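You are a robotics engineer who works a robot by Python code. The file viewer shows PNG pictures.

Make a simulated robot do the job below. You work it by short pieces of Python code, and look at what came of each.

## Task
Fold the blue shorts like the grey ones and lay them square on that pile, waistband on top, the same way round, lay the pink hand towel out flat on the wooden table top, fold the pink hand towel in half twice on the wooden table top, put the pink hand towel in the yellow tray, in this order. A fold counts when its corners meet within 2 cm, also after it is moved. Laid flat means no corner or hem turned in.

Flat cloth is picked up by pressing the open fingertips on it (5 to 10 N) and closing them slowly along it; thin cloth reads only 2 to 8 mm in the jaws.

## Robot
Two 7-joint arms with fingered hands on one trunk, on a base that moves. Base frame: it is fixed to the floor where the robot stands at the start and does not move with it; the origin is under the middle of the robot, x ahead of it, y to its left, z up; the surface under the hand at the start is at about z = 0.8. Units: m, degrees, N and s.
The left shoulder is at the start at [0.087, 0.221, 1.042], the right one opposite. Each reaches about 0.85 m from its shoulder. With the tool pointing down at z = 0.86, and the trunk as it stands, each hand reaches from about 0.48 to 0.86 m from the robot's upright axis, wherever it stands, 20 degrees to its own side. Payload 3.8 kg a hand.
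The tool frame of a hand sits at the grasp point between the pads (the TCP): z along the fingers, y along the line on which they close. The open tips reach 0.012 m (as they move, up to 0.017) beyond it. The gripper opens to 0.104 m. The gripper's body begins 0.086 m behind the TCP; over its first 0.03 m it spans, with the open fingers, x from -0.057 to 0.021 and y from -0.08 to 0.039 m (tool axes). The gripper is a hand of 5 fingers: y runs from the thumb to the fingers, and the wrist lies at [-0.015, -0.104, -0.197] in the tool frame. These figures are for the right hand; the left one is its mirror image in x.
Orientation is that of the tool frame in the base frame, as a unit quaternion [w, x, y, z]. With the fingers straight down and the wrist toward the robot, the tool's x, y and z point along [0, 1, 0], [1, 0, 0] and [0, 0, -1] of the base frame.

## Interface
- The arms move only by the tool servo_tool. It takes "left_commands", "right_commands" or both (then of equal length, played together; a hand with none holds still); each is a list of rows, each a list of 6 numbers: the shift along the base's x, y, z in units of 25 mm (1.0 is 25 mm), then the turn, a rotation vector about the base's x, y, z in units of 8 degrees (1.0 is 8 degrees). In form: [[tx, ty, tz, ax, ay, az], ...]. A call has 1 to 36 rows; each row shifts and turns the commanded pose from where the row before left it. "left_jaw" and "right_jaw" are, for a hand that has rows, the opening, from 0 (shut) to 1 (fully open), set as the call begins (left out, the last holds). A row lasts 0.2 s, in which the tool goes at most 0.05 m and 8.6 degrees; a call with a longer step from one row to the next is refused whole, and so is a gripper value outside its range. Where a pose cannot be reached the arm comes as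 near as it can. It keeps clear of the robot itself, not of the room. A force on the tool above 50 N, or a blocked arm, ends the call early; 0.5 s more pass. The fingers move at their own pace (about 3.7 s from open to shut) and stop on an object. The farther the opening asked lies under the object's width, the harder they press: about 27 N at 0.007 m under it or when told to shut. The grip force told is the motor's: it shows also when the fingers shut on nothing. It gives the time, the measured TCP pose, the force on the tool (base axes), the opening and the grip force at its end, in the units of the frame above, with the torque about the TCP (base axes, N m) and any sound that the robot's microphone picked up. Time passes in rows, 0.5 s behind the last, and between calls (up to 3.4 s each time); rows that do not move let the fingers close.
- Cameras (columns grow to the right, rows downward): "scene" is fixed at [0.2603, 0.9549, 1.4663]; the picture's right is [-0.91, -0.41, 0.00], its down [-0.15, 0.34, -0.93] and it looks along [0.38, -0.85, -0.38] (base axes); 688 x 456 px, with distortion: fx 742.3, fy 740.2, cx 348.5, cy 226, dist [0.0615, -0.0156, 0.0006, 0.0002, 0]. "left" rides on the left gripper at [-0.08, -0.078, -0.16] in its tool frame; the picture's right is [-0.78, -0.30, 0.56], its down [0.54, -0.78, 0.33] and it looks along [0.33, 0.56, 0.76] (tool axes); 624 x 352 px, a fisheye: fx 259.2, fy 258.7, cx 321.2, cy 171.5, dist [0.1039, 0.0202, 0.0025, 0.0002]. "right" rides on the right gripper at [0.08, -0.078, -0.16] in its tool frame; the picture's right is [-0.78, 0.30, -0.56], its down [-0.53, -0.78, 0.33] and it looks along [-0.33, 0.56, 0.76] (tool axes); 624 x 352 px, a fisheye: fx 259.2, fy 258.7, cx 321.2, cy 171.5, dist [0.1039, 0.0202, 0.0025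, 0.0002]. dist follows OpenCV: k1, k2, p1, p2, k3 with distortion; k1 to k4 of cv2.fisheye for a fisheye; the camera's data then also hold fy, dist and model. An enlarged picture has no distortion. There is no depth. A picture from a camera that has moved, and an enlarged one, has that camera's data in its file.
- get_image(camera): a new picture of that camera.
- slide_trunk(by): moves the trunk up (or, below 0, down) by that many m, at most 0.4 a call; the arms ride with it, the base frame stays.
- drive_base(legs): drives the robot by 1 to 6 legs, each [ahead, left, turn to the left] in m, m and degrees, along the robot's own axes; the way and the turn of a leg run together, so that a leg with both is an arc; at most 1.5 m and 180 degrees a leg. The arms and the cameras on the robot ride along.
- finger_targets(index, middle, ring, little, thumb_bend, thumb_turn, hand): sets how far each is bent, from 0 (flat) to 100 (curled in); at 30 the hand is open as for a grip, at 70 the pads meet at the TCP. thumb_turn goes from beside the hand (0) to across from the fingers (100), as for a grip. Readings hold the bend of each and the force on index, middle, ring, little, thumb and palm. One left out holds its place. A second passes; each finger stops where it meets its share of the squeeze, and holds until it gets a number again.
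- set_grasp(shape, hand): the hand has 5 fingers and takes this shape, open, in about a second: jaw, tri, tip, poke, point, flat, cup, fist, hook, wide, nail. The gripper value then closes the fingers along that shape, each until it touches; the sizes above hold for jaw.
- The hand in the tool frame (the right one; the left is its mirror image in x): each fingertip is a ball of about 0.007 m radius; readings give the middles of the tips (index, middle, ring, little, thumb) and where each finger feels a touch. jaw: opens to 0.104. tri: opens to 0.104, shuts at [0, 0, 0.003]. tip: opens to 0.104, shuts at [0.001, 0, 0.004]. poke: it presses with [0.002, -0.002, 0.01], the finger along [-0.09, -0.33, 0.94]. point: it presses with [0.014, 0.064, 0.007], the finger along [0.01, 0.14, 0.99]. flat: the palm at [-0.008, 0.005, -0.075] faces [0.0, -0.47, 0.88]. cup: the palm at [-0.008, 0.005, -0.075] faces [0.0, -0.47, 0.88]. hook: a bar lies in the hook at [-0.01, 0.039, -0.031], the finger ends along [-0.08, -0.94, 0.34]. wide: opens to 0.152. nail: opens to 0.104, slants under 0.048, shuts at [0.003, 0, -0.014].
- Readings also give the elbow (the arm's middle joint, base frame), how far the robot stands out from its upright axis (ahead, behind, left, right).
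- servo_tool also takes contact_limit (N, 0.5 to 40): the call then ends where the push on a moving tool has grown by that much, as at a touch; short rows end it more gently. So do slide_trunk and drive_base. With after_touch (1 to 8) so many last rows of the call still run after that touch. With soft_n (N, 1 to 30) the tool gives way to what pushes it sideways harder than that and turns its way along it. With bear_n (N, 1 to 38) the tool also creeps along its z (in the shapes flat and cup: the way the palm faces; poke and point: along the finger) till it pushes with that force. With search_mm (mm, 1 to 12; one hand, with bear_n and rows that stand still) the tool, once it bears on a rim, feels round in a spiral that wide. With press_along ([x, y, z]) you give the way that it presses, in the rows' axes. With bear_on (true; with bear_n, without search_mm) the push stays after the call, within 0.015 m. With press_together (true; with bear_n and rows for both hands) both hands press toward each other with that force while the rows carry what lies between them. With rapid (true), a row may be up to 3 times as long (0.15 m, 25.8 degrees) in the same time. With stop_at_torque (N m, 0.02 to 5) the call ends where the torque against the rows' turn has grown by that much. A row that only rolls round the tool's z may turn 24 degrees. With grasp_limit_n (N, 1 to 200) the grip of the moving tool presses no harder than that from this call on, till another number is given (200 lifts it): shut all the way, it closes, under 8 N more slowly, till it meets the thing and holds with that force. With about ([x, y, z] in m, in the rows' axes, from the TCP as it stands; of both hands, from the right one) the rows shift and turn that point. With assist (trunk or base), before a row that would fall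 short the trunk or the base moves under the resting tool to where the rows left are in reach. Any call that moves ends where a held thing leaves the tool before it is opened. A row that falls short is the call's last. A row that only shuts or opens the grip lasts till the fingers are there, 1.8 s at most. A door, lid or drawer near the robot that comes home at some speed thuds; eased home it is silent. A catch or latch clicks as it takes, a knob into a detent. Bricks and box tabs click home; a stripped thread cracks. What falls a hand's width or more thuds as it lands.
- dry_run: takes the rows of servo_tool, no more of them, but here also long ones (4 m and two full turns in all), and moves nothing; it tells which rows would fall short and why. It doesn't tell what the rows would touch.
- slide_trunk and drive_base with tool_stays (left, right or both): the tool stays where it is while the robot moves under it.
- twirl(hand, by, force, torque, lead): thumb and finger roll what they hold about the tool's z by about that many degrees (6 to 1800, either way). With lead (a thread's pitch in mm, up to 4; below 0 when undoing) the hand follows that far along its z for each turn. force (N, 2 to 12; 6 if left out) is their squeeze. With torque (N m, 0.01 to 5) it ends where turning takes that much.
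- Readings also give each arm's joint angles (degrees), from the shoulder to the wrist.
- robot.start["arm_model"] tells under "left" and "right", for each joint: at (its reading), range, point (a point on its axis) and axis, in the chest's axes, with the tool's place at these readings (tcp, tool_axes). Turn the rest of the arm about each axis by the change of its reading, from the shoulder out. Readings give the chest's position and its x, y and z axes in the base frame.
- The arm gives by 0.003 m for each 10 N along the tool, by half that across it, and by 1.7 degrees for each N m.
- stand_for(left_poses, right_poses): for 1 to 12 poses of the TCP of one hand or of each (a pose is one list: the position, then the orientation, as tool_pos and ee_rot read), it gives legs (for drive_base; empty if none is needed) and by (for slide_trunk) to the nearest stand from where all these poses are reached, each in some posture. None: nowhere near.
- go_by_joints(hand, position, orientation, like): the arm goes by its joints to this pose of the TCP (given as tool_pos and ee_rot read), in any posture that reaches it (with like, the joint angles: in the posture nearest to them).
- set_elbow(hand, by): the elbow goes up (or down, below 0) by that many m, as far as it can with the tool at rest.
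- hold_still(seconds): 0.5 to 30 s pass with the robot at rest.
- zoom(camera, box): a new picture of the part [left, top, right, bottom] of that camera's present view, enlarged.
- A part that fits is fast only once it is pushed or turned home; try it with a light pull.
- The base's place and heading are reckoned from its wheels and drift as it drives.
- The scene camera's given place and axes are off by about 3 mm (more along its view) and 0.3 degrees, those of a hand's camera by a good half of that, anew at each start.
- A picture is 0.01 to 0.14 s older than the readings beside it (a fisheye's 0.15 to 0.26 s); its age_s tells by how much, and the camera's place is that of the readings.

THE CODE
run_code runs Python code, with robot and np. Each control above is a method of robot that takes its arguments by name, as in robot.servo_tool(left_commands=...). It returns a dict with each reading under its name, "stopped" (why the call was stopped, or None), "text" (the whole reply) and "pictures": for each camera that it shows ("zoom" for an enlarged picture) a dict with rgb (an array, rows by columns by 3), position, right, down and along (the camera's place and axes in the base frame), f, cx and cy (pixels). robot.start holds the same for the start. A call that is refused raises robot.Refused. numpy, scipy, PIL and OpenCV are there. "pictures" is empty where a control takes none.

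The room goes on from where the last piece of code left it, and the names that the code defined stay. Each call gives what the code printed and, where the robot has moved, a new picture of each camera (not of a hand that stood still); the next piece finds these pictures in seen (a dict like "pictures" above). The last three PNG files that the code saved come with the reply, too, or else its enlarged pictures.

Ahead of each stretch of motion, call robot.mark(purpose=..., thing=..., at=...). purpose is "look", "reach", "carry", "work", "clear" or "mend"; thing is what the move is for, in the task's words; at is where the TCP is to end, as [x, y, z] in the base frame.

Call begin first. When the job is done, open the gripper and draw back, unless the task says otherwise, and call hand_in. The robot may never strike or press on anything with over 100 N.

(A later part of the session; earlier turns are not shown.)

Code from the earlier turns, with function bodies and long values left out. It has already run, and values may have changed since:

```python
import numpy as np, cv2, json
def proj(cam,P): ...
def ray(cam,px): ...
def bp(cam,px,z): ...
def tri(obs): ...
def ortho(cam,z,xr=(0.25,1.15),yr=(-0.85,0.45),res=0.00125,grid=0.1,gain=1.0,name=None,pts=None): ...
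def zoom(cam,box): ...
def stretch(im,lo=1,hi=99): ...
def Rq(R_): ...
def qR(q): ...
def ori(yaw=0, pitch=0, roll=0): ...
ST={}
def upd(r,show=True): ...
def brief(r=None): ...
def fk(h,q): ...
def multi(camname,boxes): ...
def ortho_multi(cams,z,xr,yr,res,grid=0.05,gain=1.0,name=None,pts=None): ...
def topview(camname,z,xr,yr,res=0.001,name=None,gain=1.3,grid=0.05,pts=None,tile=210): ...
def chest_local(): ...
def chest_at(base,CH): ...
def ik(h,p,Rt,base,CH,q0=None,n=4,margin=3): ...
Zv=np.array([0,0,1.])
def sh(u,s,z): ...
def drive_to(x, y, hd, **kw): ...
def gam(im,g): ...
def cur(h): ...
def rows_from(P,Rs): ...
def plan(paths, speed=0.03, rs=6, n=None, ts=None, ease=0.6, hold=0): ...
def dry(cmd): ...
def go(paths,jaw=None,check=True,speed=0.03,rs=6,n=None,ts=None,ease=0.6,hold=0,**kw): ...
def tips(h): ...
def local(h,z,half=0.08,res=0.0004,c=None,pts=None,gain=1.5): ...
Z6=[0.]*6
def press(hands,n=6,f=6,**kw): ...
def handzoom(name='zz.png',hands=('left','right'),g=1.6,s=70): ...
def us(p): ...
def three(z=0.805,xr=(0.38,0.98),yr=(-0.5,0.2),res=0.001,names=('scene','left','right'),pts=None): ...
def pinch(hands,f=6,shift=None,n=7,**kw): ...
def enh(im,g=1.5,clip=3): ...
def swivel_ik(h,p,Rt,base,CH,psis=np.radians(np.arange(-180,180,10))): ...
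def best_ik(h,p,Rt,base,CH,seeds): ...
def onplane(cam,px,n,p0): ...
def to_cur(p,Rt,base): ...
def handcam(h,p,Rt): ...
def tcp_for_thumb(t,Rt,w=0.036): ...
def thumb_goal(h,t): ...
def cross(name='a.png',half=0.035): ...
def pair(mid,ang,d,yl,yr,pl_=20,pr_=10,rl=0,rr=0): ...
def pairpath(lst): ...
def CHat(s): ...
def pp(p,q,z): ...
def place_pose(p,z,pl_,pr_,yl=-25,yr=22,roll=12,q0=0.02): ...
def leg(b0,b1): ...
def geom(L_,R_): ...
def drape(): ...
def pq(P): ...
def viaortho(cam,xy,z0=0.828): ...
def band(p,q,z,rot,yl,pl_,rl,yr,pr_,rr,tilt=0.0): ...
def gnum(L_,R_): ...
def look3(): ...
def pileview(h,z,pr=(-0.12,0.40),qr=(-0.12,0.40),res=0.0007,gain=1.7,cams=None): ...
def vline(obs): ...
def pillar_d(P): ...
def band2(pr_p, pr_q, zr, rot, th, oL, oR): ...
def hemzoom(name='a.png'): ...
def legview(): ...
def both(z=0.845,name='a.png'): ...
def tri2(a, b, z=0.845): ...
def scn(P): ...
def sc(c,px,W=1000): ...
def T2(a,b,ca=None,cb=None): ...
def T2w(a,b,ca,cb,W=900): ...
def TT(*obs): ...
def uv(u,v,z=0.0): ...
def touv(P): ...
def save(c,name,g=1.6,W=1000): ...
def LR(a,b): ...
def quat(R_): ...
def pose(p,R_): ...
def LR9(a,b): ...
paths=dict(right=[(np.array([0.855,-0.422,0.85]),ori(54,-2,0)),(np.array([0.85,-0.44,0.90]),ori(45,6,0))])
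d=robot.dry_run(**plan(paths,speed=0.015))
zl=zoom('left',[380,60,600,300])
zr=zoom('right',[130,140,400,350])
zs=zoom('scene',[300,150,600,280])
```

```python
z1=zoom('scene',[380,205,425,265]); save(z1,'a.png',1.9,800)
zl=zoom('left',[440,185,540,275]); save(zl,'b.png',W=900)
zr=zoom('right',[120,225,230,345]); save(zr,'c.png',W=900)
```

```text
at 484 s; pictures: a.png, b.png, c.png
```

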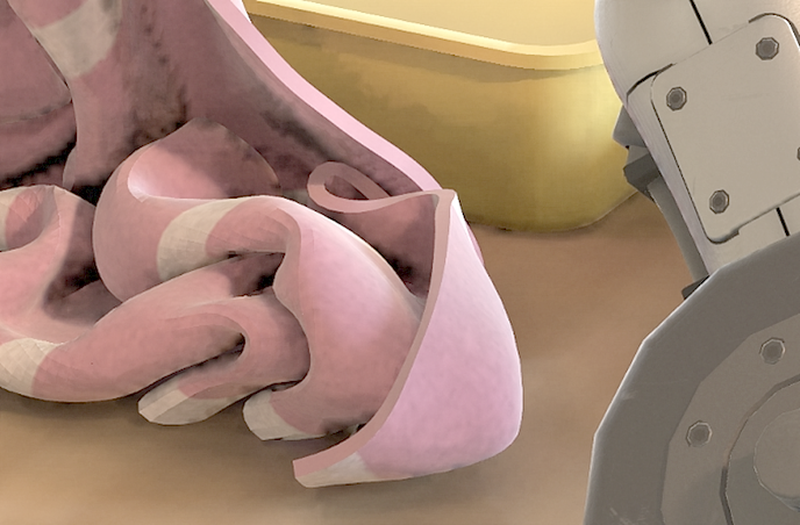

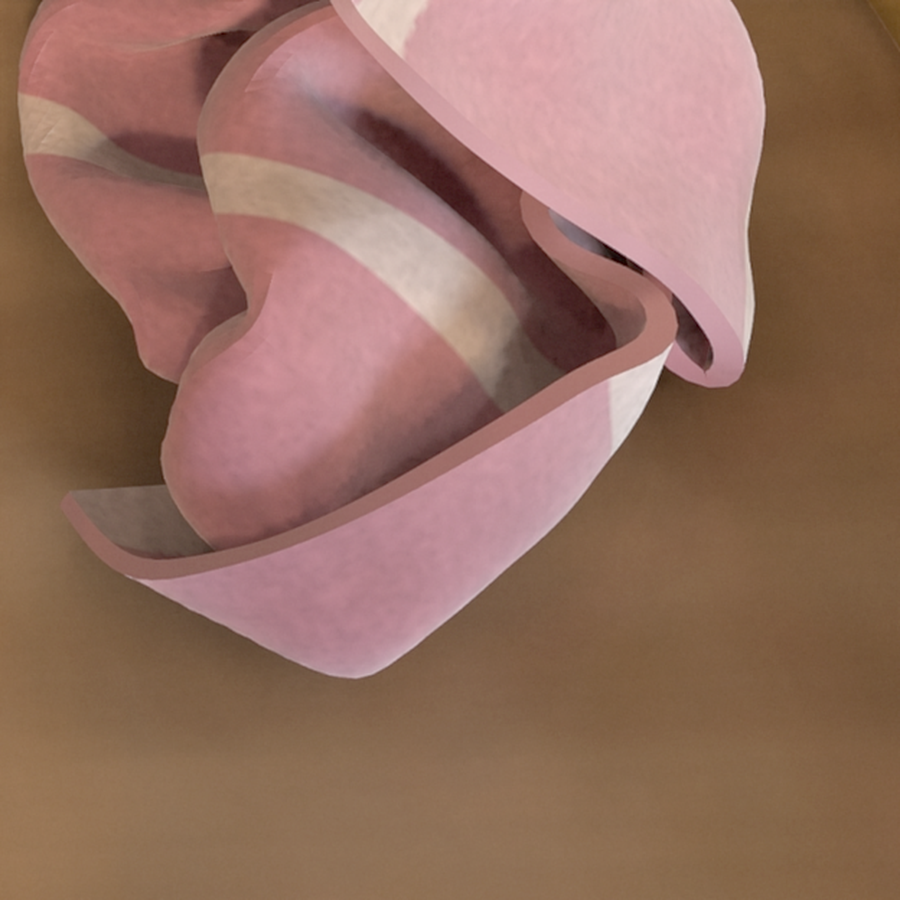

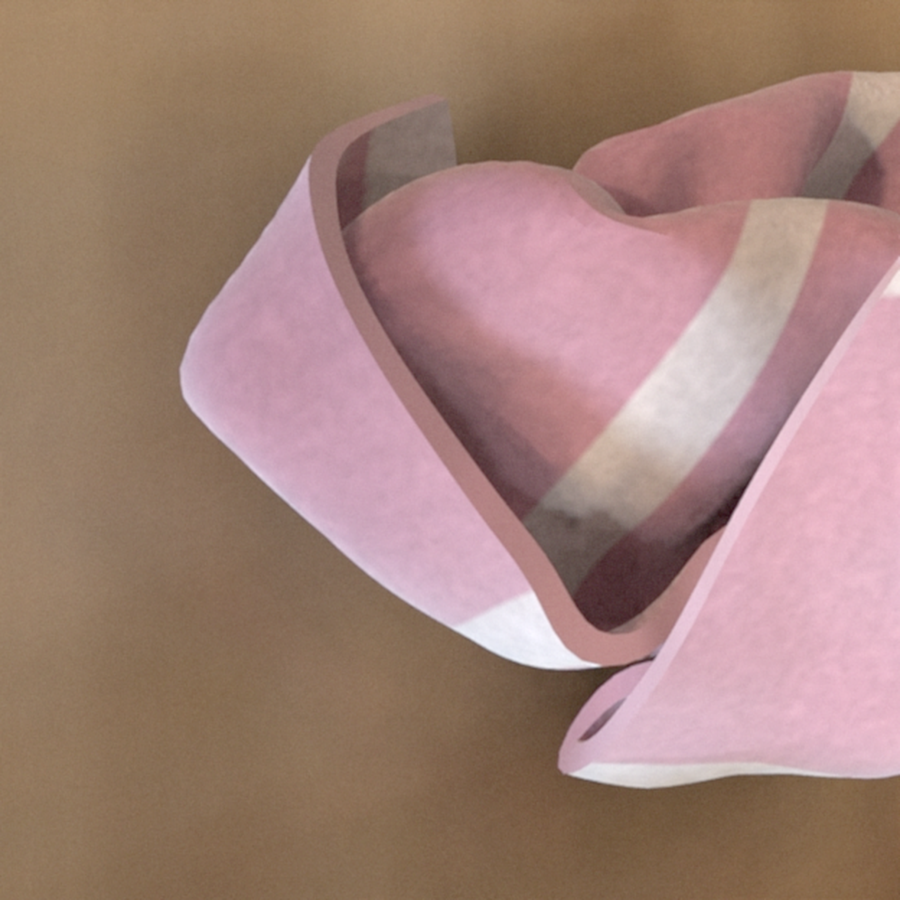

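```python
print('C3',LR9((66,499),(438,101)),TT((zl,(66,499),900),(z1,(298,472),800)))
print('bend',LR9((150,568),(322,175)))
print('peak',LR9((662,330),(605,648)))
print('stripe3 start',LR9((608,368),(535,580)))
print('low',LR9((355,678),(181,370)))
for n_,px in [('roll left',(163,455)),('roll near',(205,540)),('band edge',(165,486)),('E3',(100,545)),('E3',(220,562)),('E3',(300,530))]:
    print(n_,[bp(zl,sc(zl,px,900),z).round(3) for z in(0.803,0.815,0.83)])
for n_,px in [('roll left',(490,162)),('roll left',(400,185)),('roll near',(345,235)),('band edge',(456,160)),('E3',(375,122)),('E3',(335,245)),('E3',(370,330))]:
    print('R',n_,[bp(zr,sc(zr,px,900),z).round(3) for z in(0.803,0.815,0.83)])
for px in [(298,472),(365,440),(400,385),(430,310)]:
    print('S',[bp(z1,sc(z1,px,800),z).round(3) for z in(0.803,0.815,0.83)])
```

```text
C3 (array([ 0.767, -0.391,  0.806]), array([0.0005, 0.0005])) (array([ 0.762, -0.392,  0.807]), array([0.0036, 0.0036]))
bend (array([ 0.747, -0.4  ,  0.815]), array([0.0006, 0.0006]))
peak (array([ 0.767, -0.496,  0.839]), array([0.0007, 0.0007]))
stripe3 start (array([ 0.759, -0.479,  0.851]), array([0.0001, 0.0001]))
low (array([ 0.722, -0.426,  0.816]), array([0.0009, 0.0009]))
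roll left [array([ 0.771, -0.414,  0.803]), array([ 0.769, -0.411,  0.815]), array([ 0.765, -0.408,  0.83 ])]
roll near [array([ 0.753, -0.414,  0.803]), array([ 0.751, -0.412,  0.815]), array([ 0.748, -0.409,  0.83 ])]
band edge [array([ 0.765, -0.412,  0.803]), array([ 0.763, -0.409,  0.815]), array([ 0.759, -0.406,  0.83 ])]
E3 [array([ 0.756, -0.395,  0.803]), array([ 0.754, -0.393,  0.815]), array([ 0.751, -0.39 ,  0.83 ])]
E3 [array([ 0.748, -0.415,  0.803]), array([ 0.746, -0.413,  0.815]), array([ 0.744, -0.409,  0.83 ])]
E3 [array([ 0.751, -0.432,  0.803]), array([ 0.749, -0.429,  0.815]), array([ 0.746, -0.425,  0.83 ])]
R roll left [array([ 0.773, -0.406,  0.803]), array([ 0.772, -0.407,  0.815]), array([ 0.77 , -0.409,  0.83 ])]
R roll left [array([ 0.758, -0.405,  0.803]), array([ 0.757, -0.406,  0.815]), array([ 0.756, -0.408,  0.83 ])]
R roll near [array([ 0.748, -0.411,  0.803]), array([ 0.748, -0.412,  0.815]), array([ 0.747, -0.414,  0.83 ])]
R band edge [array([ 0.768, -0.403,  0.803]), array([ 0.766, -0.405,  0.815]), array([ 0.765, -0.407,  0.83 ])]
R E3 [array([ 0.757, -0.391,  0.803]), array([ 0.756, -0.393,  0.815]), array([ 0.754, -0.396,  0.83 ])]
R E3 [array([ 0.747, -0.412,  0.803]), array([ 0.746, -0.413,  0.815]), array([ 0.745, -0.415,  0.83 ])]
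R E3 [array([ 0.749, -0.429,  0.803]), array([ 0.748, -0.43 ,  0.815]), array([ 0.747, -0.431,  0.83 ])]
S [array([ 0.761, -0.399,  0.803]), array([ 0.752, -0.375,  0.815]), array([ 0.741, -0.344,  0.83 ])]
S [array([ 0.753, -0.424,  0.803]), array([ 0.744, -0.399,  0.815]), array([ 0.733, -0.368,  0.83 ])]
S [array([ 0.757, -0.459,  0.803]), array([ 0.748, -0.433,  0.815]), array([ 0.736, -0.401,  0.83 ])]
S [array([ 0.766, -0.507,  0.803]), array([ 0.757, -0.481,  0.815]), array([ 0.745, -0.448,  0.83 ])]
at 484 s; pictures: none, as the robot has not moved
```

```python
o=ori(12,1,-6)
paths=dict(left=[(np.array([0.745,-0.36,0.90]),ori(11,1,-10)),(np.array([0.744,-0.391,0.845]),o),(np.array([0.744,-0.394,0.822]),o)])
print(geom(paths['left'][-1],cur('right')))
d=robot.dry_run(**plan(dict(left=paths['left']+[(np.array([0.744,-0.405,0.808]),o)]),speed=0.025)); print(d['text'][:400])
robot.mark(purpose='reach',thing='pink hand towel (near corner)',at=[0.744,-0.405,0.814])
if 'every row is in reach' in d['text']:
    go(paths,speed=0.025,jaw=dict(left=0.36))
    print(tips('left').round(3))
    zl=zoom('left',[250,150,400,300]); save(zl,'a.png',W=900)
    zr=zoom('right',[100,190,230,340]); save(zr,'b.png',W=900)
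    z1=zoom('scene',[370,205,435,275]); save(z1,'c.png',1.9,800)
```

```text
wristR [ 0.776 -0.54   1.18 ] pillar 0.363 camdist 0.168 camR-wristL 0.179 camL-wristR 0.226
every row is in reach
left fingertips at the last pose, as now bent (base frame): [[0.764, -0.406, 0.807], [0.761, -0.389, 0.805], [0.758, -0.373, 0.808], [0.756, -0.356, 0.818], [0.719, -0.41, 0.806]]
extra {"left joints allow a turn about the tool's z of": [120.0, -30.0], 'stops so far': 2}
left [ 0.7415 -0.393   0.8242] F [-0.3, 0.0, 0.4] w 0.0372 g 0.1 q [82.7, -2.8, -77.3, 65.0, 29.5, -85.0, 86.8] ff [0.0, 0.0, 0.0, 0.1, 0.0, 0.0]
right [ 0.8502 -0.4421  0.996 ] F [-0.5, -0.2, 0.0] w 0.0 g 27.1 q [93.2, 6.9, -14.9, 32.6, 48.7, -83.5, -45.2] ff [0.0, 0.0, 0.1, 0.0, 0.1, 0.1]
base [0.1428, -0.2055, -7.3] t 487.0
left err [-0.0025  0.001   0.0022] elbow [0.502, -0.078, 1.0072]
[[ 0.769 -0.393  0.821]
 [ 0.765 -0.377  0.819]
 [ 0.762 -0.361  0.821]
 [ 0.76  -0.343  0.832]
 [ 0.715 -0.398  0.82 ]]
at 487 s; pictures: scene, left, a.png, b.png, c.png
```

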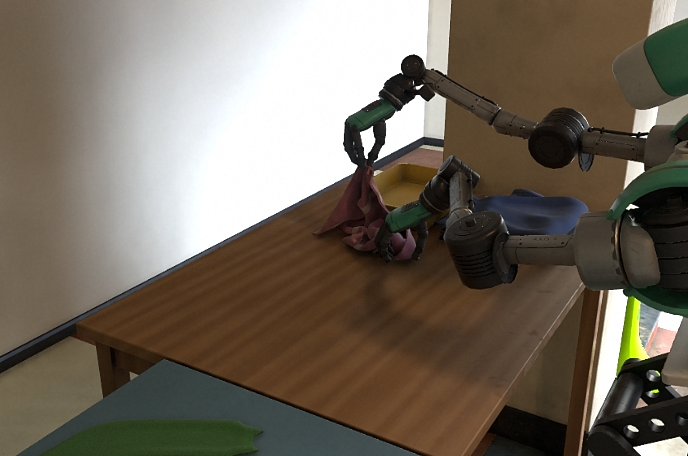

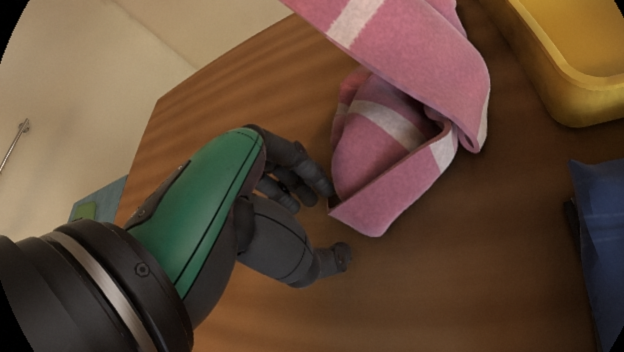

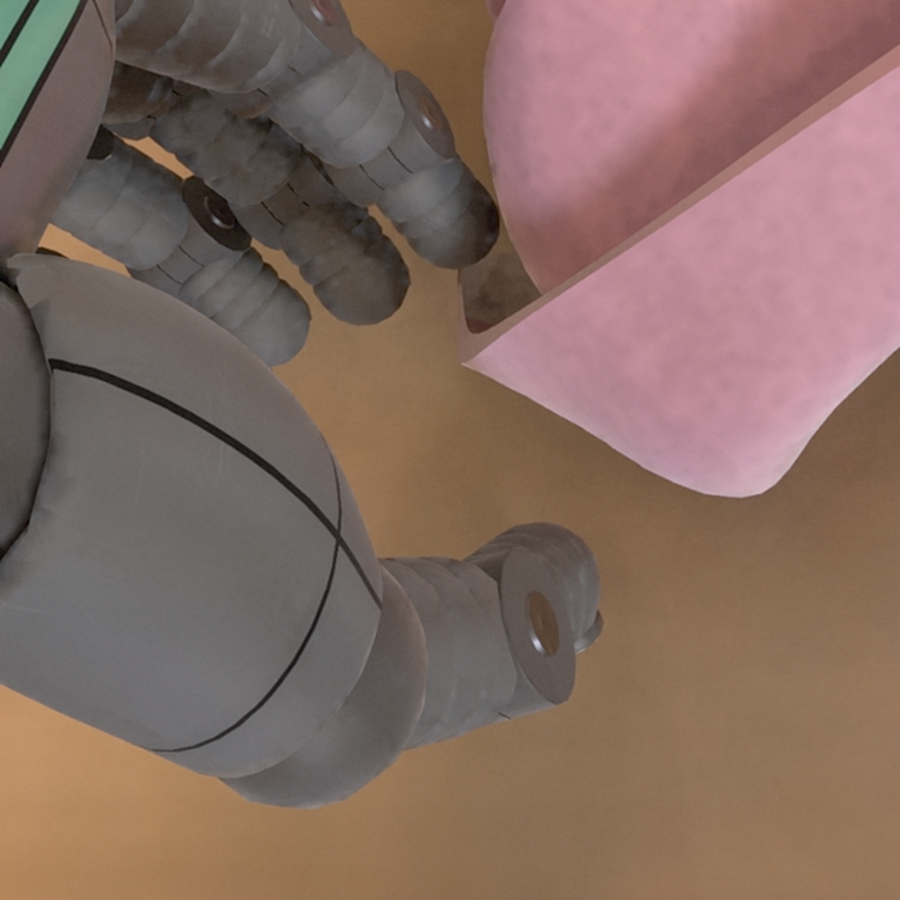

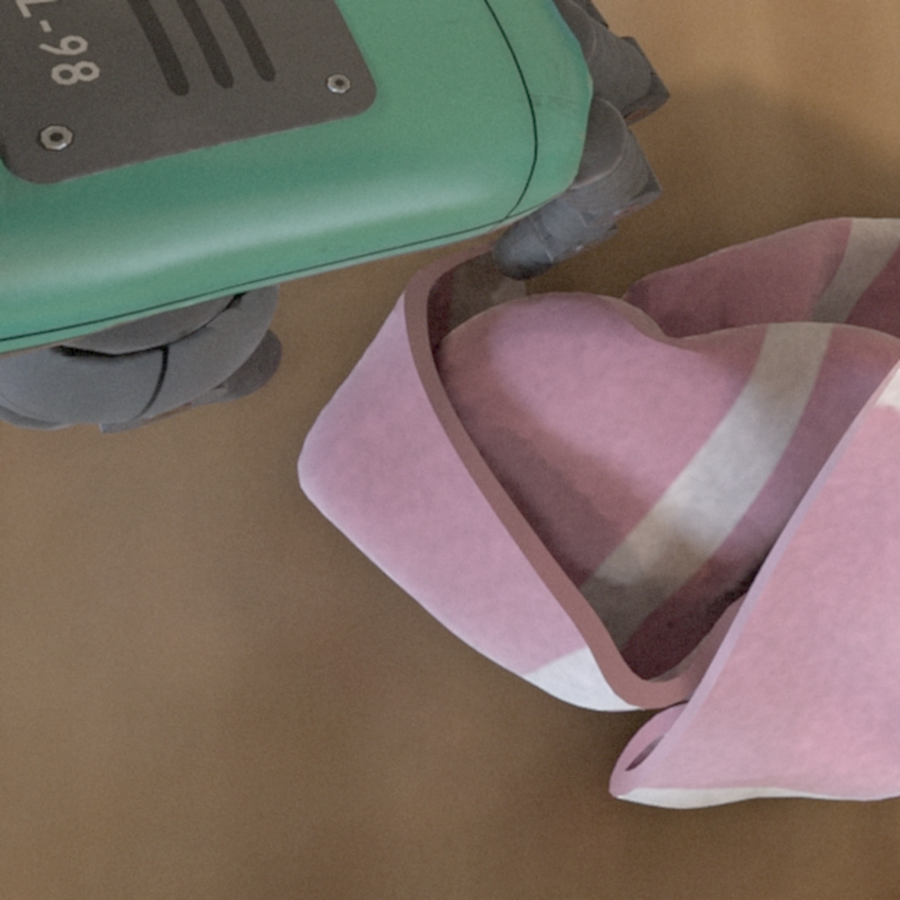

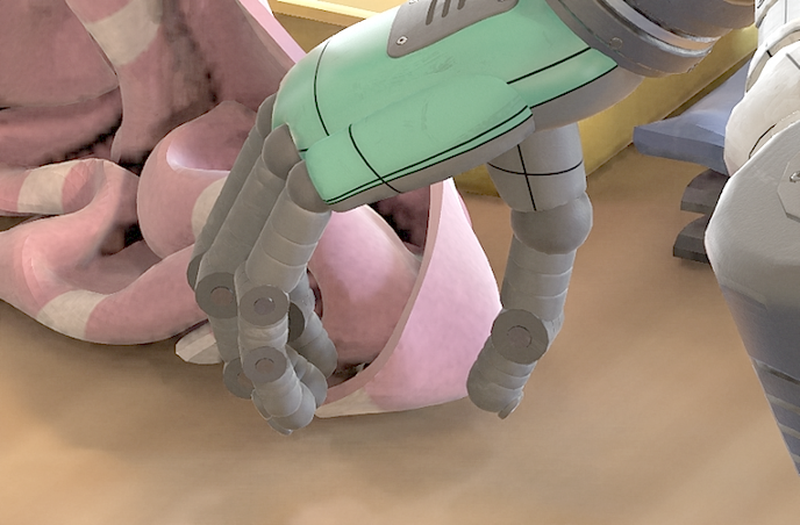

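```python
o=ori(10,4,-4)
go(dict(left=[(np.array([0.741,-0.394,0.818]),ori(11,3,-5)),(np.array([0.740,-0.405,0.8145]),o)]),speed=0.005,contact_limit=5)
print(tips('left').round(3))
zl=zoom('left',[260,150,400,290]); save(zl,'a.png',W=900)
zr=zoom('right',[100,190,230,340]); save(zr,'b.png',W=900)
z1=zoom('scene',[370,205,435,275]); save(z1,'c.png',1.9,800)
```

```text
extra {"left joints allow a turn about the tool's z of": [110.0, -30.0], 'stops so far': 2}
left [ 0.7397 -0.4051  0.8148] F [-0.5, 0.3, 0.2] w 0.0372 g 0.1 q [87.4, -4.9, -86.4, 62.5, 34.2, -81.5, 90.0] ff [0.0, 0.1, 0.0, 0.1, 0.0, 0.1]
right [ 0.8502 -0.4418  0.9965] F [-0.4, 0.0, 0.2] w 0.0 g 26.8 q [93.3, 7.0, -14.9, 32.9, 48.7, -83.7, -45.1] ff [0.0, 0.0, 0.0, 0.0, 0.1, 0.1]
base [0.1428, -0.2055, -7.3] t 488.5
left err [-0.0003 -0.0001  0.0003] elbow [0.5041, -0.0892, 1.0243]
[[ 0.767 -0.406  0.813]
 [ 0.764 -0.39   0.811]
 [ 0.762 -0.374  0.814]
 [ 0.76  -0.357  0.825]
 [ 0.713 -0.409  0.809]]
at 489 s; pictures: scene, left, a.png, b.png, c.png
```

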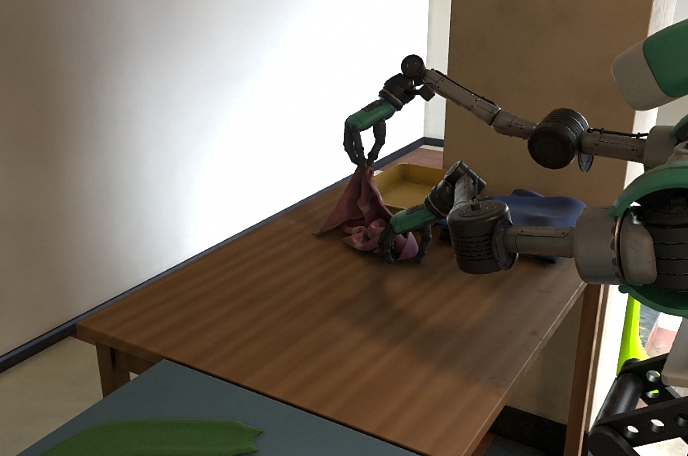

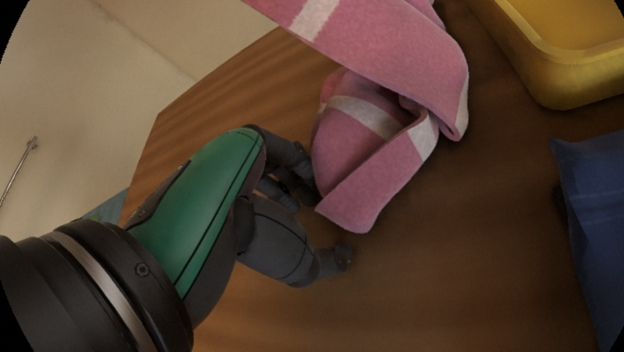

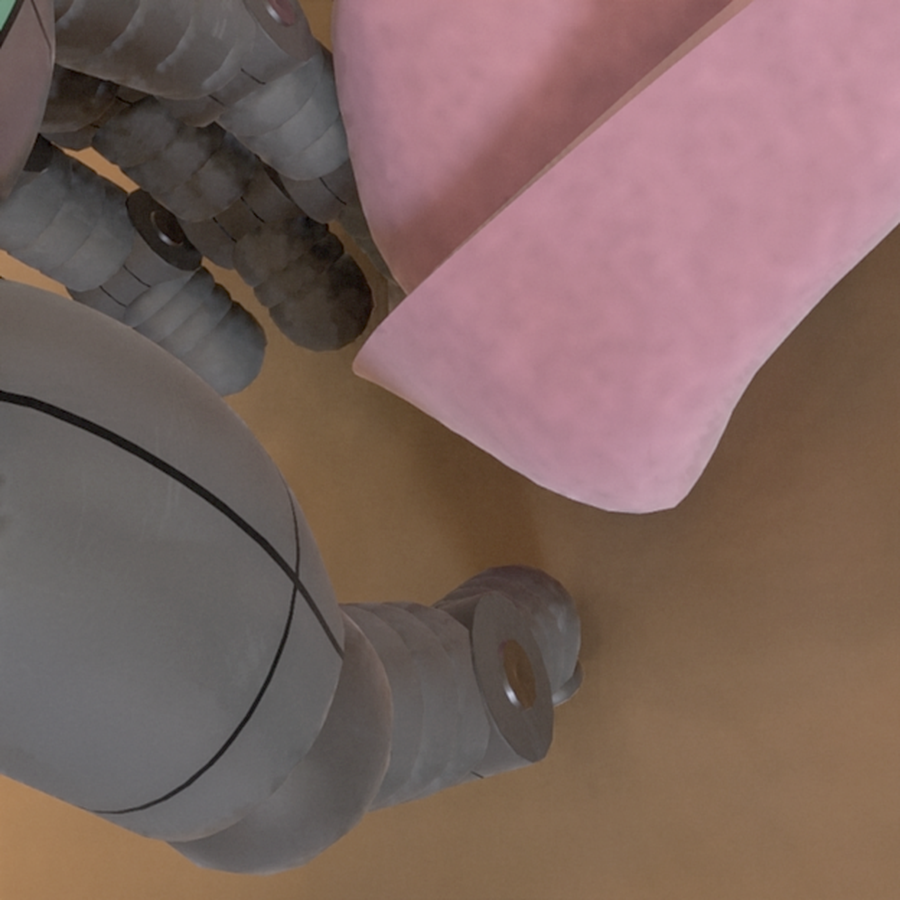

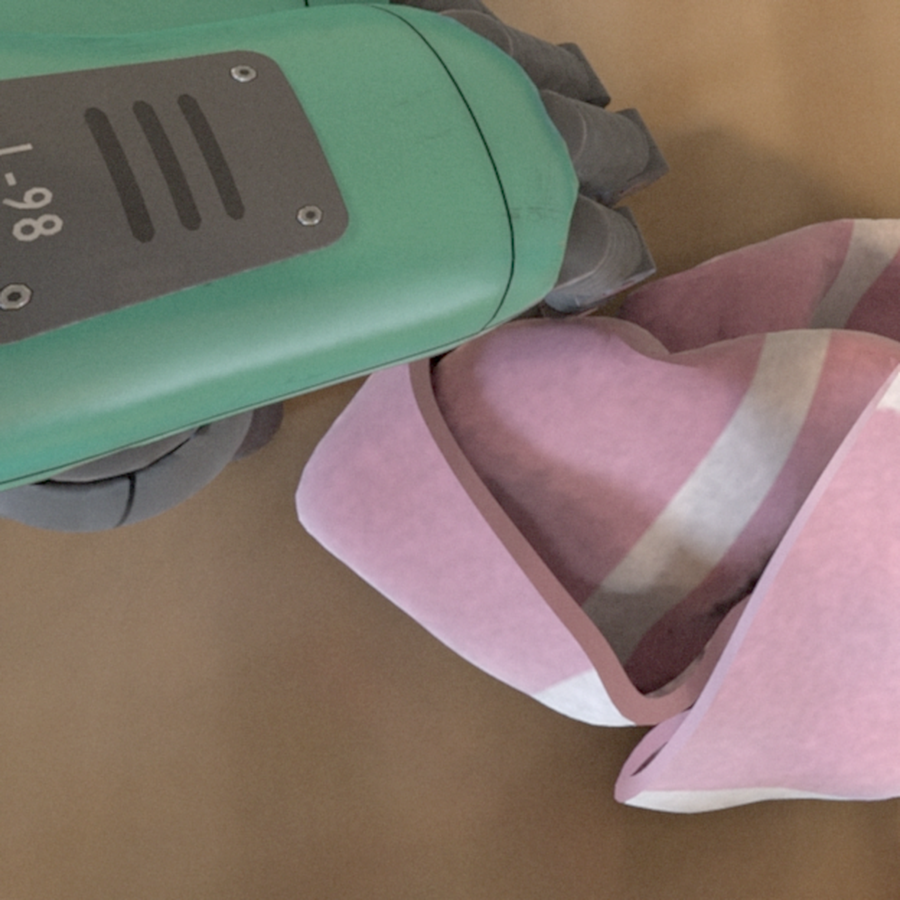

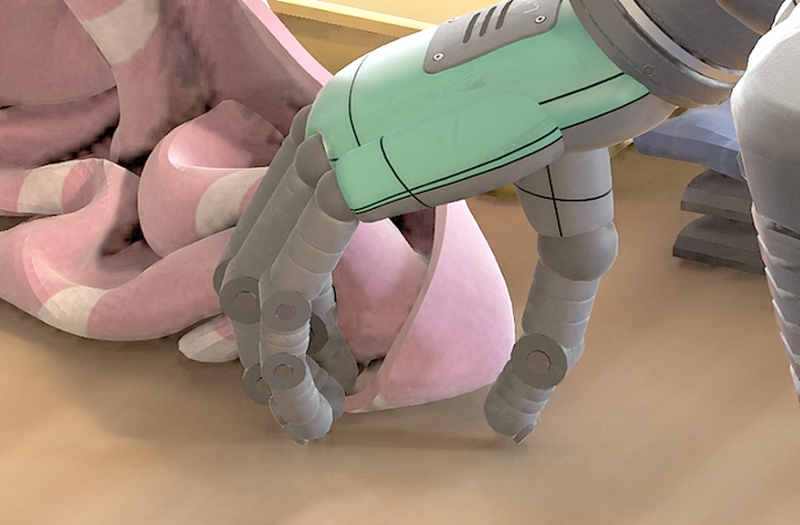

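```python
y=cur('left')[1][:,1].copy(); y[2]=0; y/=np.linalg.norm(y)
rows=[list(map(float,(y*0.007-Zv*0.001)/5/0.025))+[0,0,0]]*5+[Z6]*4
upd(robot.servo_tool(left_commands=rows,left_jaw=0.0))
if ST['left_grasp_force']<20: upd(robot.servo_tool(left_commands=[Z6]*2,left_jaw=0.0))
print(tips('left').round(3))
zl=zoom('left',[260,150,400,290]); save(zl,'a.png',W=800)
robot.mark(purpose='work',thing='pink hand towel (near corner)',at=[0.745,-0.375,0.86])
go(dict(left=[(np.array([0.745,-0.375,0.86]),ori(8,6,-4))]),speed=0.015)
zl=zoom('left',[260,130,420,290]); save(zl,'b.png',W=900)
z1=zoom('scene',[350,190,435,275]); save(z1,'c.png',1.9,900)
```

```text
extra {'left_mean force': [0.07, 0.31, 0.81], 'right_mean force': [-0.42, -0.1, 0.22], "left joints allow a turn about the tool's z of": [110.0, -30.0], 'stops so far': 2}
left [ 0.7472 -0.4044  0.8135] F [-0.1, 0.4, 0.8] w 0.0 g 26.5 q [87.4, -5.3, -86.1, 60.6, 34.2, -80.3, 88.9] ff [0.1, 0.0, 0.1, 0.1, 0.0, 0.0]
right [ 0.8502 -0.4419  0.9962] F [-0.3, -0.2, 0.3] w 0.0 g 26.9 q [93.3, 7.0, -14.9, 32.9, 48.7, -83.7, -45.1] ff [0.0, 0.1, 0.0, 0.0, 0.1, 0.0]
base [0.1428, -0.2055, -7.3] t 490.8
[[ 0.752 -0.412  0.809]
 [ 0.741 -0.396  0.812]
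 [ 0.742 -0.378  0.811]
 [ 0.741 -0.361  0.823]
 [ 0.742 -0.405  0.81 ]]
extra {"left joints allow a turn about the tool's z of": [120.0, -50.0], 'stops so far': 2}
left [ 0.7446 -0.3745  0.8604] F [0.0, 0.2, 0.5] w 0.0 g 27.0 q [90.2, 2.8, -83.6, 73.6, 34.8, -85.6, 87.4] ff [0.1, 0.0, 0.0, 0.0, 0.0, 0.0]
right [ 0.8502 -0.442   0.9961] F [-0.4, 0.0, 0.2] w 0.0 g 26.7 q [93.3, 7.0, -14.8, 32.9, 48.7, -83.7, -45.1] ff [0.0, 0.0, 0.1, 0.0, 0.0, 0.1]
base [0.1428, -0.2055, -7.3] t 492.5
left err [-0.0004  0.0005  0.0004] elbow [0.5171, -0.0511, 1.038]
at 493 s; pictures: scene, left, a.png, b.png, c.png
```

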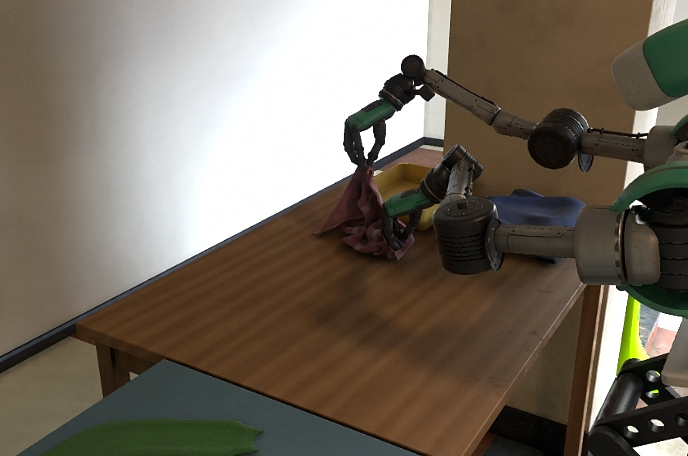

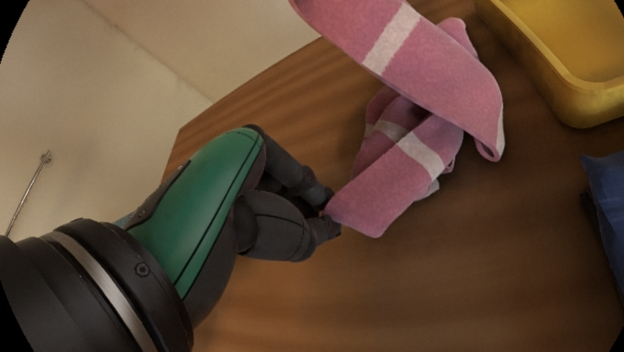

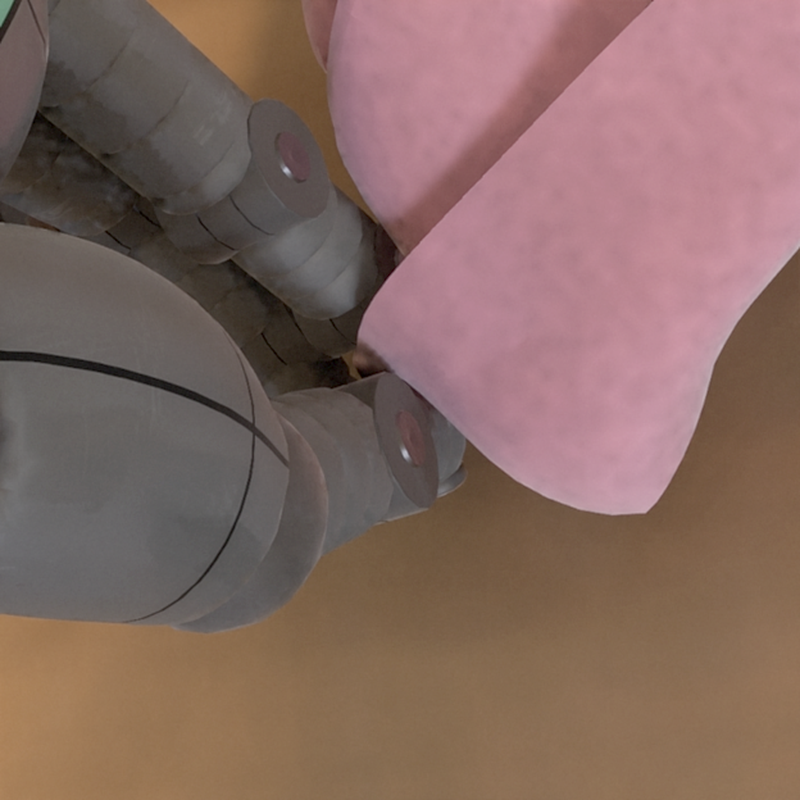

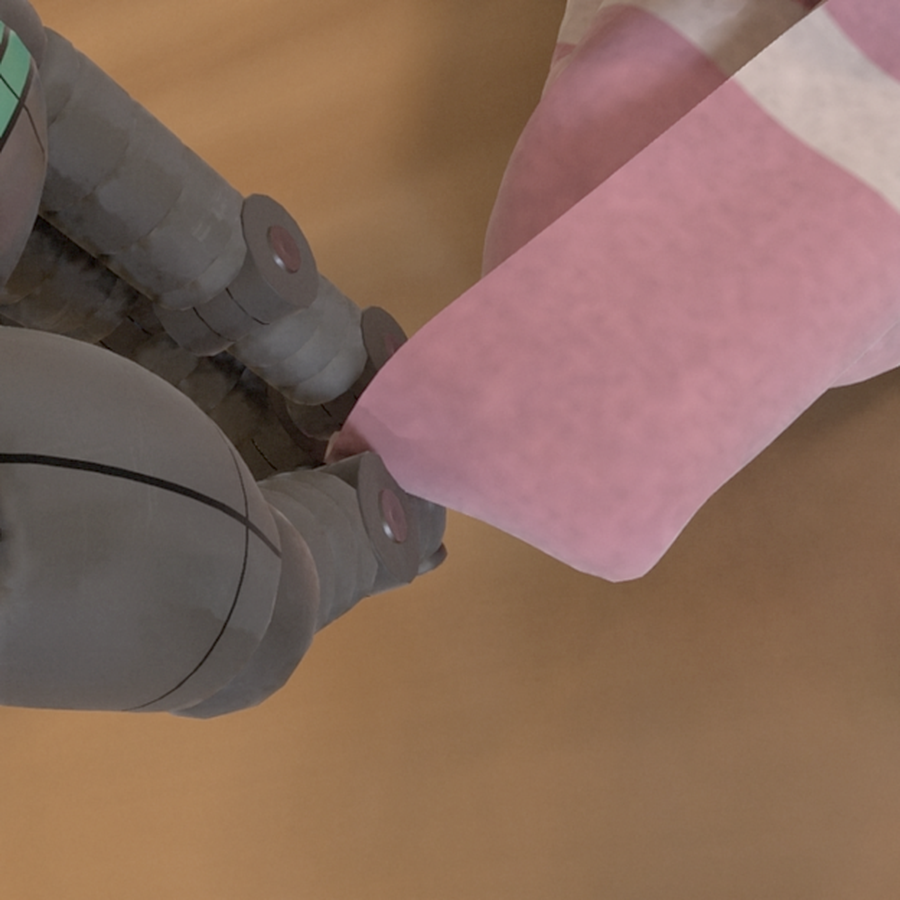

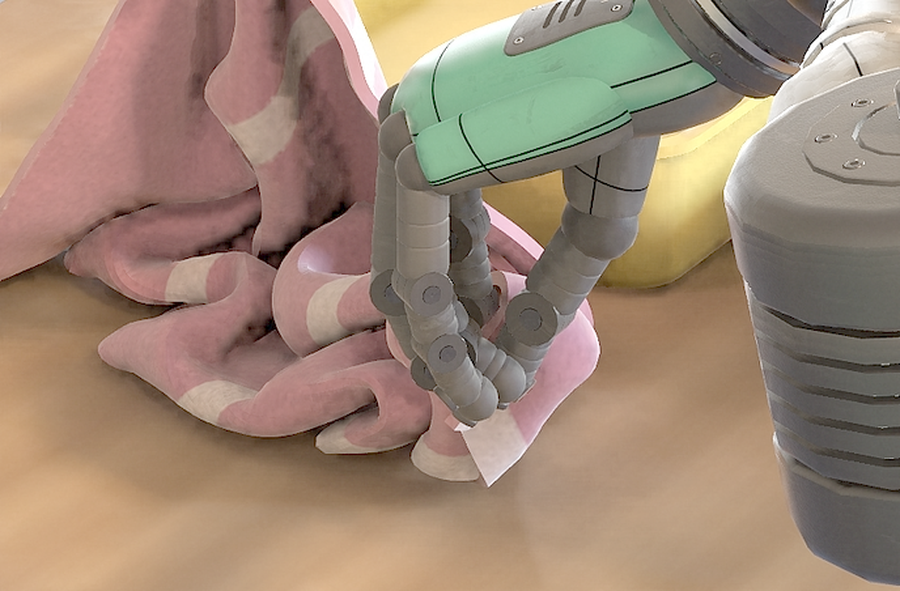

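```python
HD=-7.1
def oT(yaw,pitch,roll): return ori(HD+yaw,pitch,roll)
print(touv(cur('left')[0]),touv(cur('right')[0]))
paths=dict(left=[(uv(0.79,-0.17,0.97),oT(8,10,-4)),(uv(0.78,-0.04,1.10),oT(0,18,-3)),(uv(0.76,0.06,1.18),oT(-5,25,0))],
           right=[(uv(0.87,-0.335,1.05),oT(38,12,4)),(uv(0.81,-0.335,1.13),oT(20,20,12)),(uv(0.76,-0.335,1.18),oT(5,25,20))])
for a,b in zip(paths['left'],paths['right']): print(geom(a,b))
d=robot.dry_run(**plan(paths,speed=0.025)); print(d['text'][:300])
robot.mark(purpose='work',thing='pink hand towel',at=list(map(float,paths['left'][-1][0])))
if 'every row is in reach' in d['text']:
    go(paths,speed=0.025,hold=2)
    zs=zoom('scene',[230,20,480,300]); save(zs,'a.png',1.5,900)
```

```text
[ 0.785 -0.28 ] [ 0.898 -0.334]
wristR [ 0.715 -0.538  1.22 ] pillar 0.357 camdist 0.131 camR-wristL 0.215 camL-wristR 0.232
wristR [ 0.616 -0.523  1.273] pillar 0.358 camdist 0.230 camR-wristL 0.327 camL-wristR 0.335
wristR [ 0.54  -0.502  1.299] pillar 0.369 camdist 0.320 camR-wristL 0.419 camL-wristR 0.424
every row is in reach
left fingertips at the last pose, as now bent (base frame): [[0.767, -0.043, 1.177], [0.76, -0.024, 1.177], [0.767, -0.008, 1.179], [0.768, 0.008, 1.191], [0.759, -0.034, 1.175]]
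right fingertips at the last pose, as now bent (base frame): [[0.712, -0.419, 1.179], [0.714, -0.43
extra {'left_mean force': [0.2, -0.19, 0.1], 'right_mean force': [-0.23, 0.19, -0.19], "left joints allow a turn about the tool's z of": [120.0, -160.0], "right joints allow a turn about the tool's z of": [150.0, -130.0], 'stops so far': 2}
left [ 0.7616 -0.0345  1.1801] F [0.3, -0.3, 0.2] w 0.0 g 27.3 q [108.2, 62.6, -59.4, 106.3, 65.2, -74.6, 37.2] ff [0.0, 0.0, 0.0, 0.1, 0.0, 0.0]
right [ 0.7126 -0.4258  1.1804] F [-0.2, 0.1, -0.2] w 0.0 g 26.9 q [74.9, 15.8, -7.9, 106.0, 36.4, -98.6, 26.0] ff [0.0, 0.1, 0.0, 0.0, 0.1, 0.0]
base [0.1428, -0.2055, -7.3] t 497.9
left err [ 0.     -0.0001  0.0001] elbow [0.419, 0.2261, 1.1269]
right err [-0.0002  0.0006  0.0004] elbow [0.43, -0.5469, 0.993]
at 498 s; pictures: scene, right, left, a.png
```

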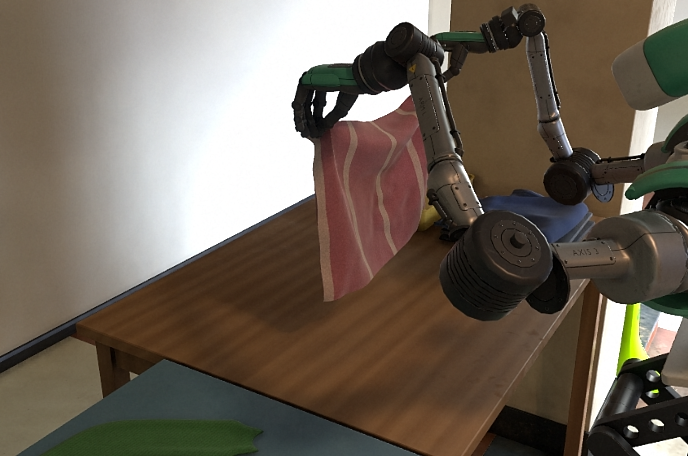

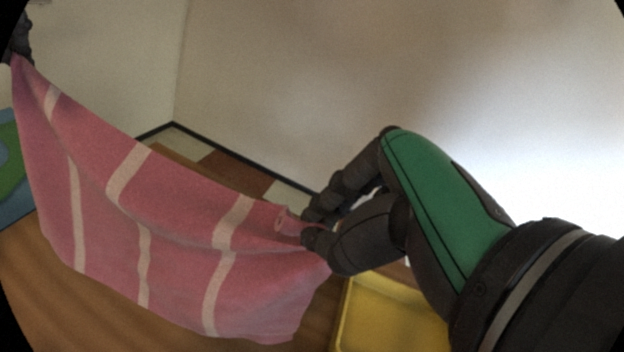

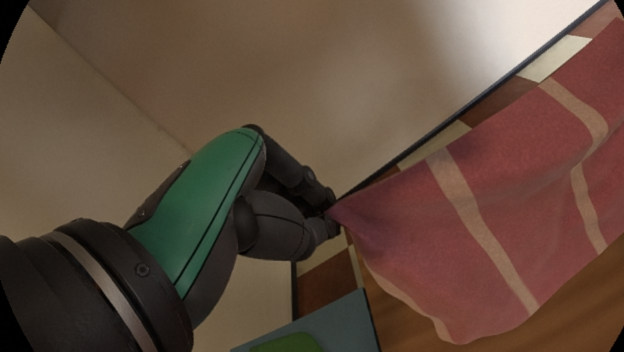

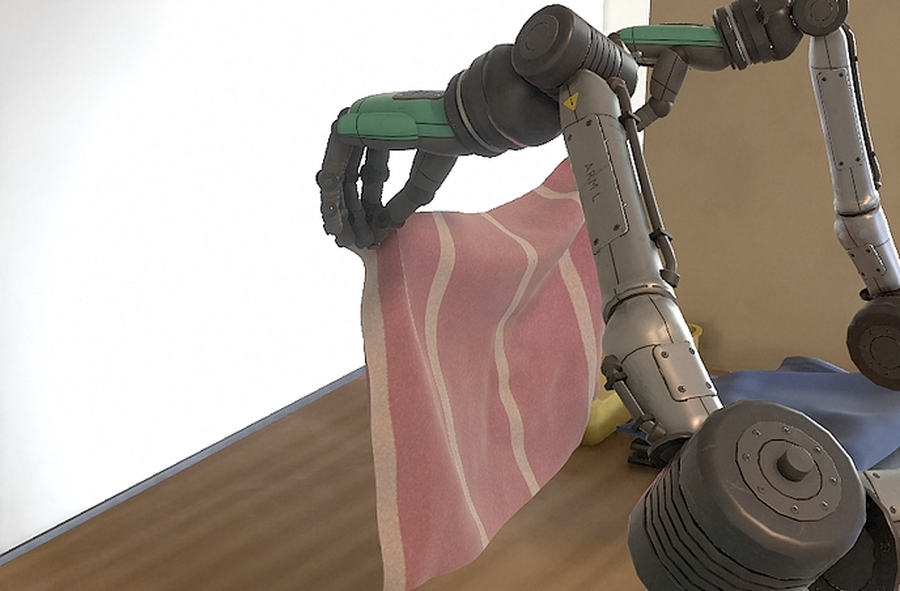

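```python
ps={h:robot.get_image(camera=h)['pictures'][h] for h in('left','right','scene')}
zl=zoom('left',[310,60,624,352]); save(zl,'a.png',1.5,900)
zr=zoom('right',[0,40,350,352]); save(zr,'b.png',1.5,900)
zs=zoom('scene',[280,80,460,315]); save(zs,'c.png',1.5,900)
```

```text
at 502 s; pictures: a.png, b.png, c.png
```

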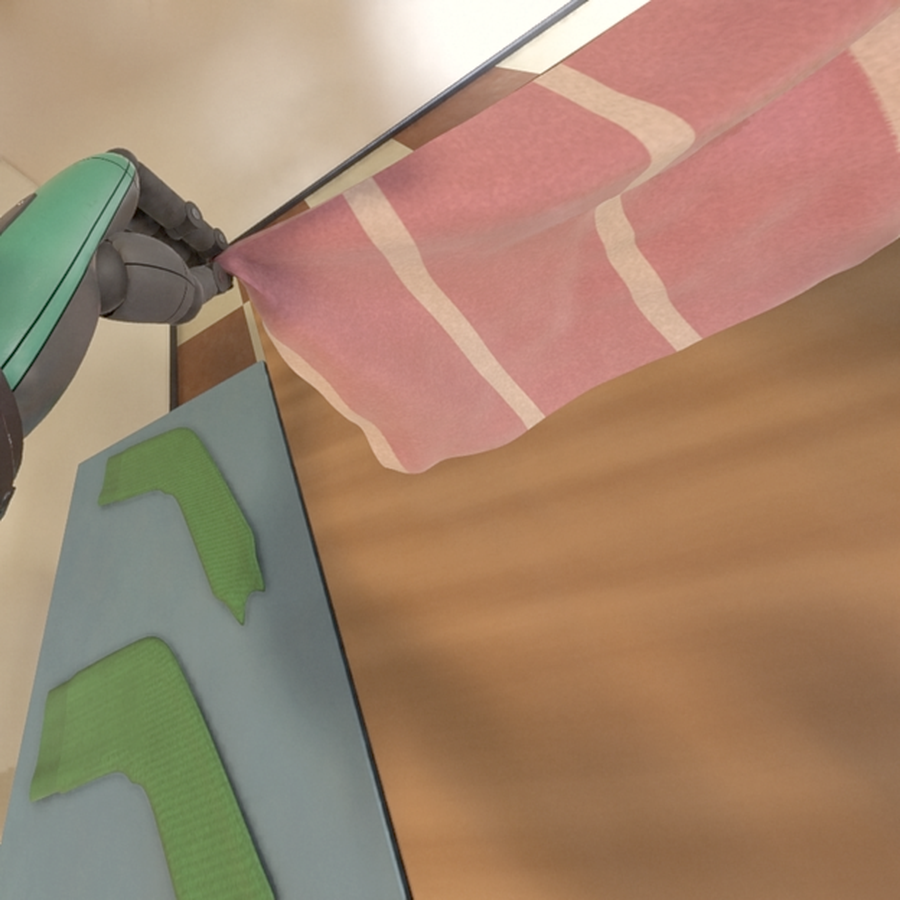

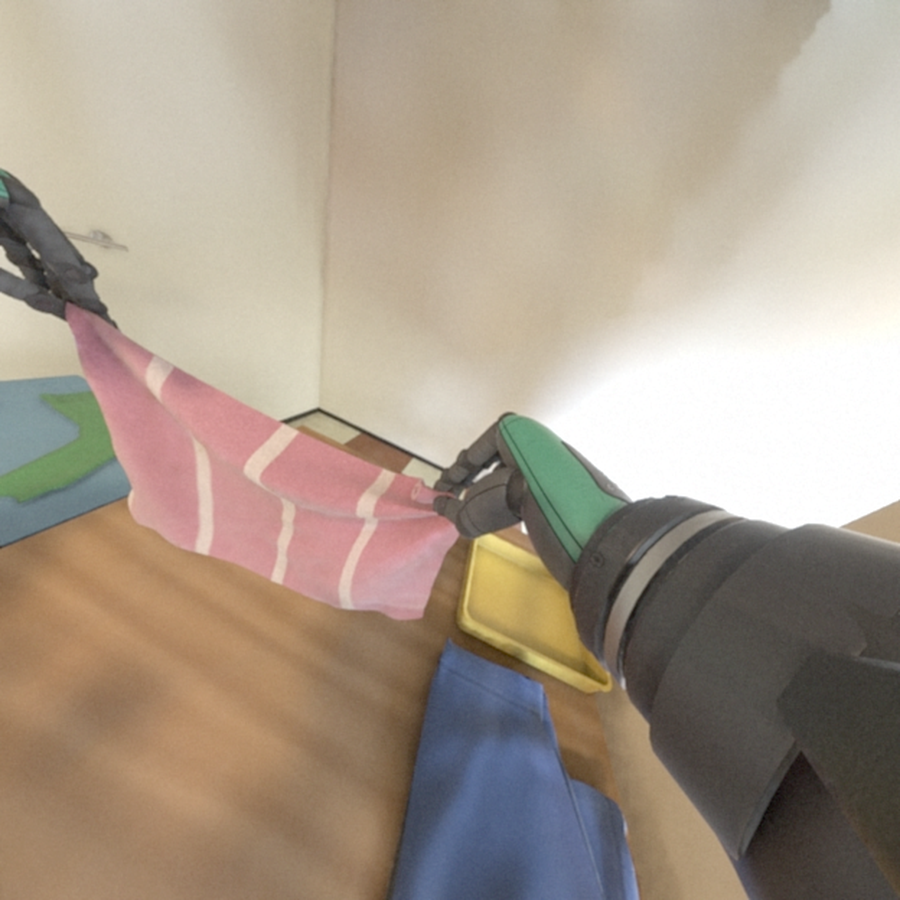

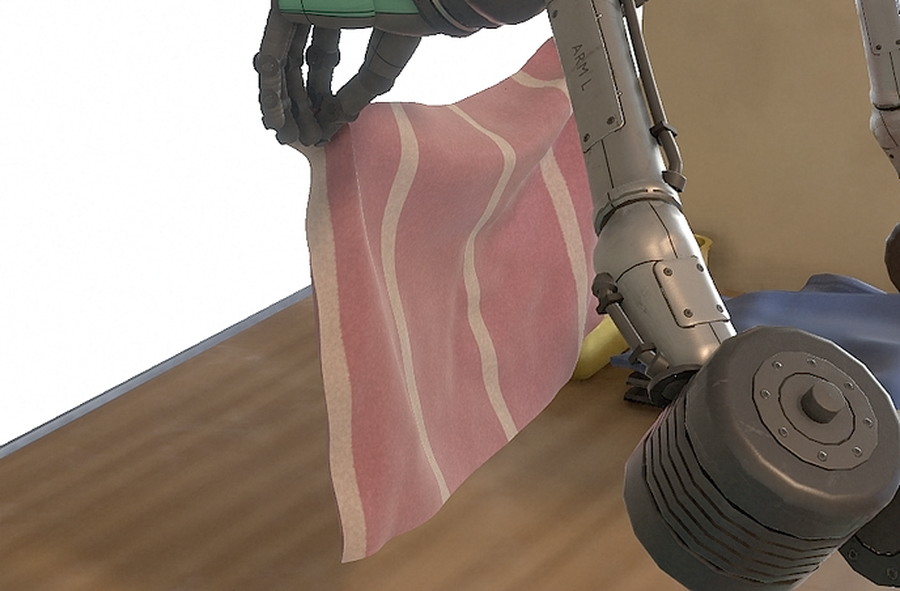

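```python
def t3(n_,l=None,r=None,s=None):
    obs=[(c,p,900) for c,p in((zl,l),(zr,r),(zs,s)) if p is not None]
    P,res=TT(*obs); print(n_,touv(P),P[2],res); return P
BL=t3('BL',(384,466),None,(343,562))
b3=t3('b3',(536,424),(203,553),(446,500))
b2=t3('b2',(689,344),(277,583),(511,438))
b1=t3('b1',None,(347,608),(581,335))
t3_=t3('t3',(358,186),(164,361),(396,103))
t2_=t3('t2',(548,72),(290,426),(452,105))
t1_=t3('t1',None,(391,472),(516,75))
print(np.linalg.norm(BL-b3),np.linalg.norm(b3-b2),np.linalg.norm(b2-b1),'top',np.linalg.norm(cur('left')[0]-t3_),np.linalg.norm(t3_-t2_),np.linalg.norm(t2_-t1_),np.linalg.norm(t1_-cur('right')[0]))
print('width',np.linalg.norm(t3_-b3),np.linalg.norm(t2_-b2),np.linalg.norm(t1_-b1))
for z in(0.87,0.89,0.91): print(touv(bp(zr,sc(zr,(421,617),900),z)))
```

```text
BL [0.726 0.082] 0.896 [0.0065 0.0065]
b3 [ 0.722 -0.046] 0.886 [0.003  0.0046 0.0062]
b2 [ 0.732 -0.167] 0.885 [0.0022 0.0023 0.0045]
b1 [ 0.73  -0.284] 0.93 [0.0017 0.0017]
t3 [ 0.757 -0.035] 1.171 [0.0045 0.0046 0.007 ]
t2 [ 0.78 -0.15] 1.143 [0.0044 0.0043 0.0079]
t1 [ 0.789 -0.272] 1.138 [0.0043 0.0043]
0.12895347998406248 0.12110739036078681 0.12557866060760484 top 0.09506955348585582 0.12063996021219503 0.12230290266383706 0.08111818538404321
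width 0.28734996084913605 0.2630304164920856 0.21653868014745067
[ 0.784 -0.398]
[ 0.776 -0.395]
[ 0.768 -0.391]
at 502 s; pictures: none, as the robot has not moved
```

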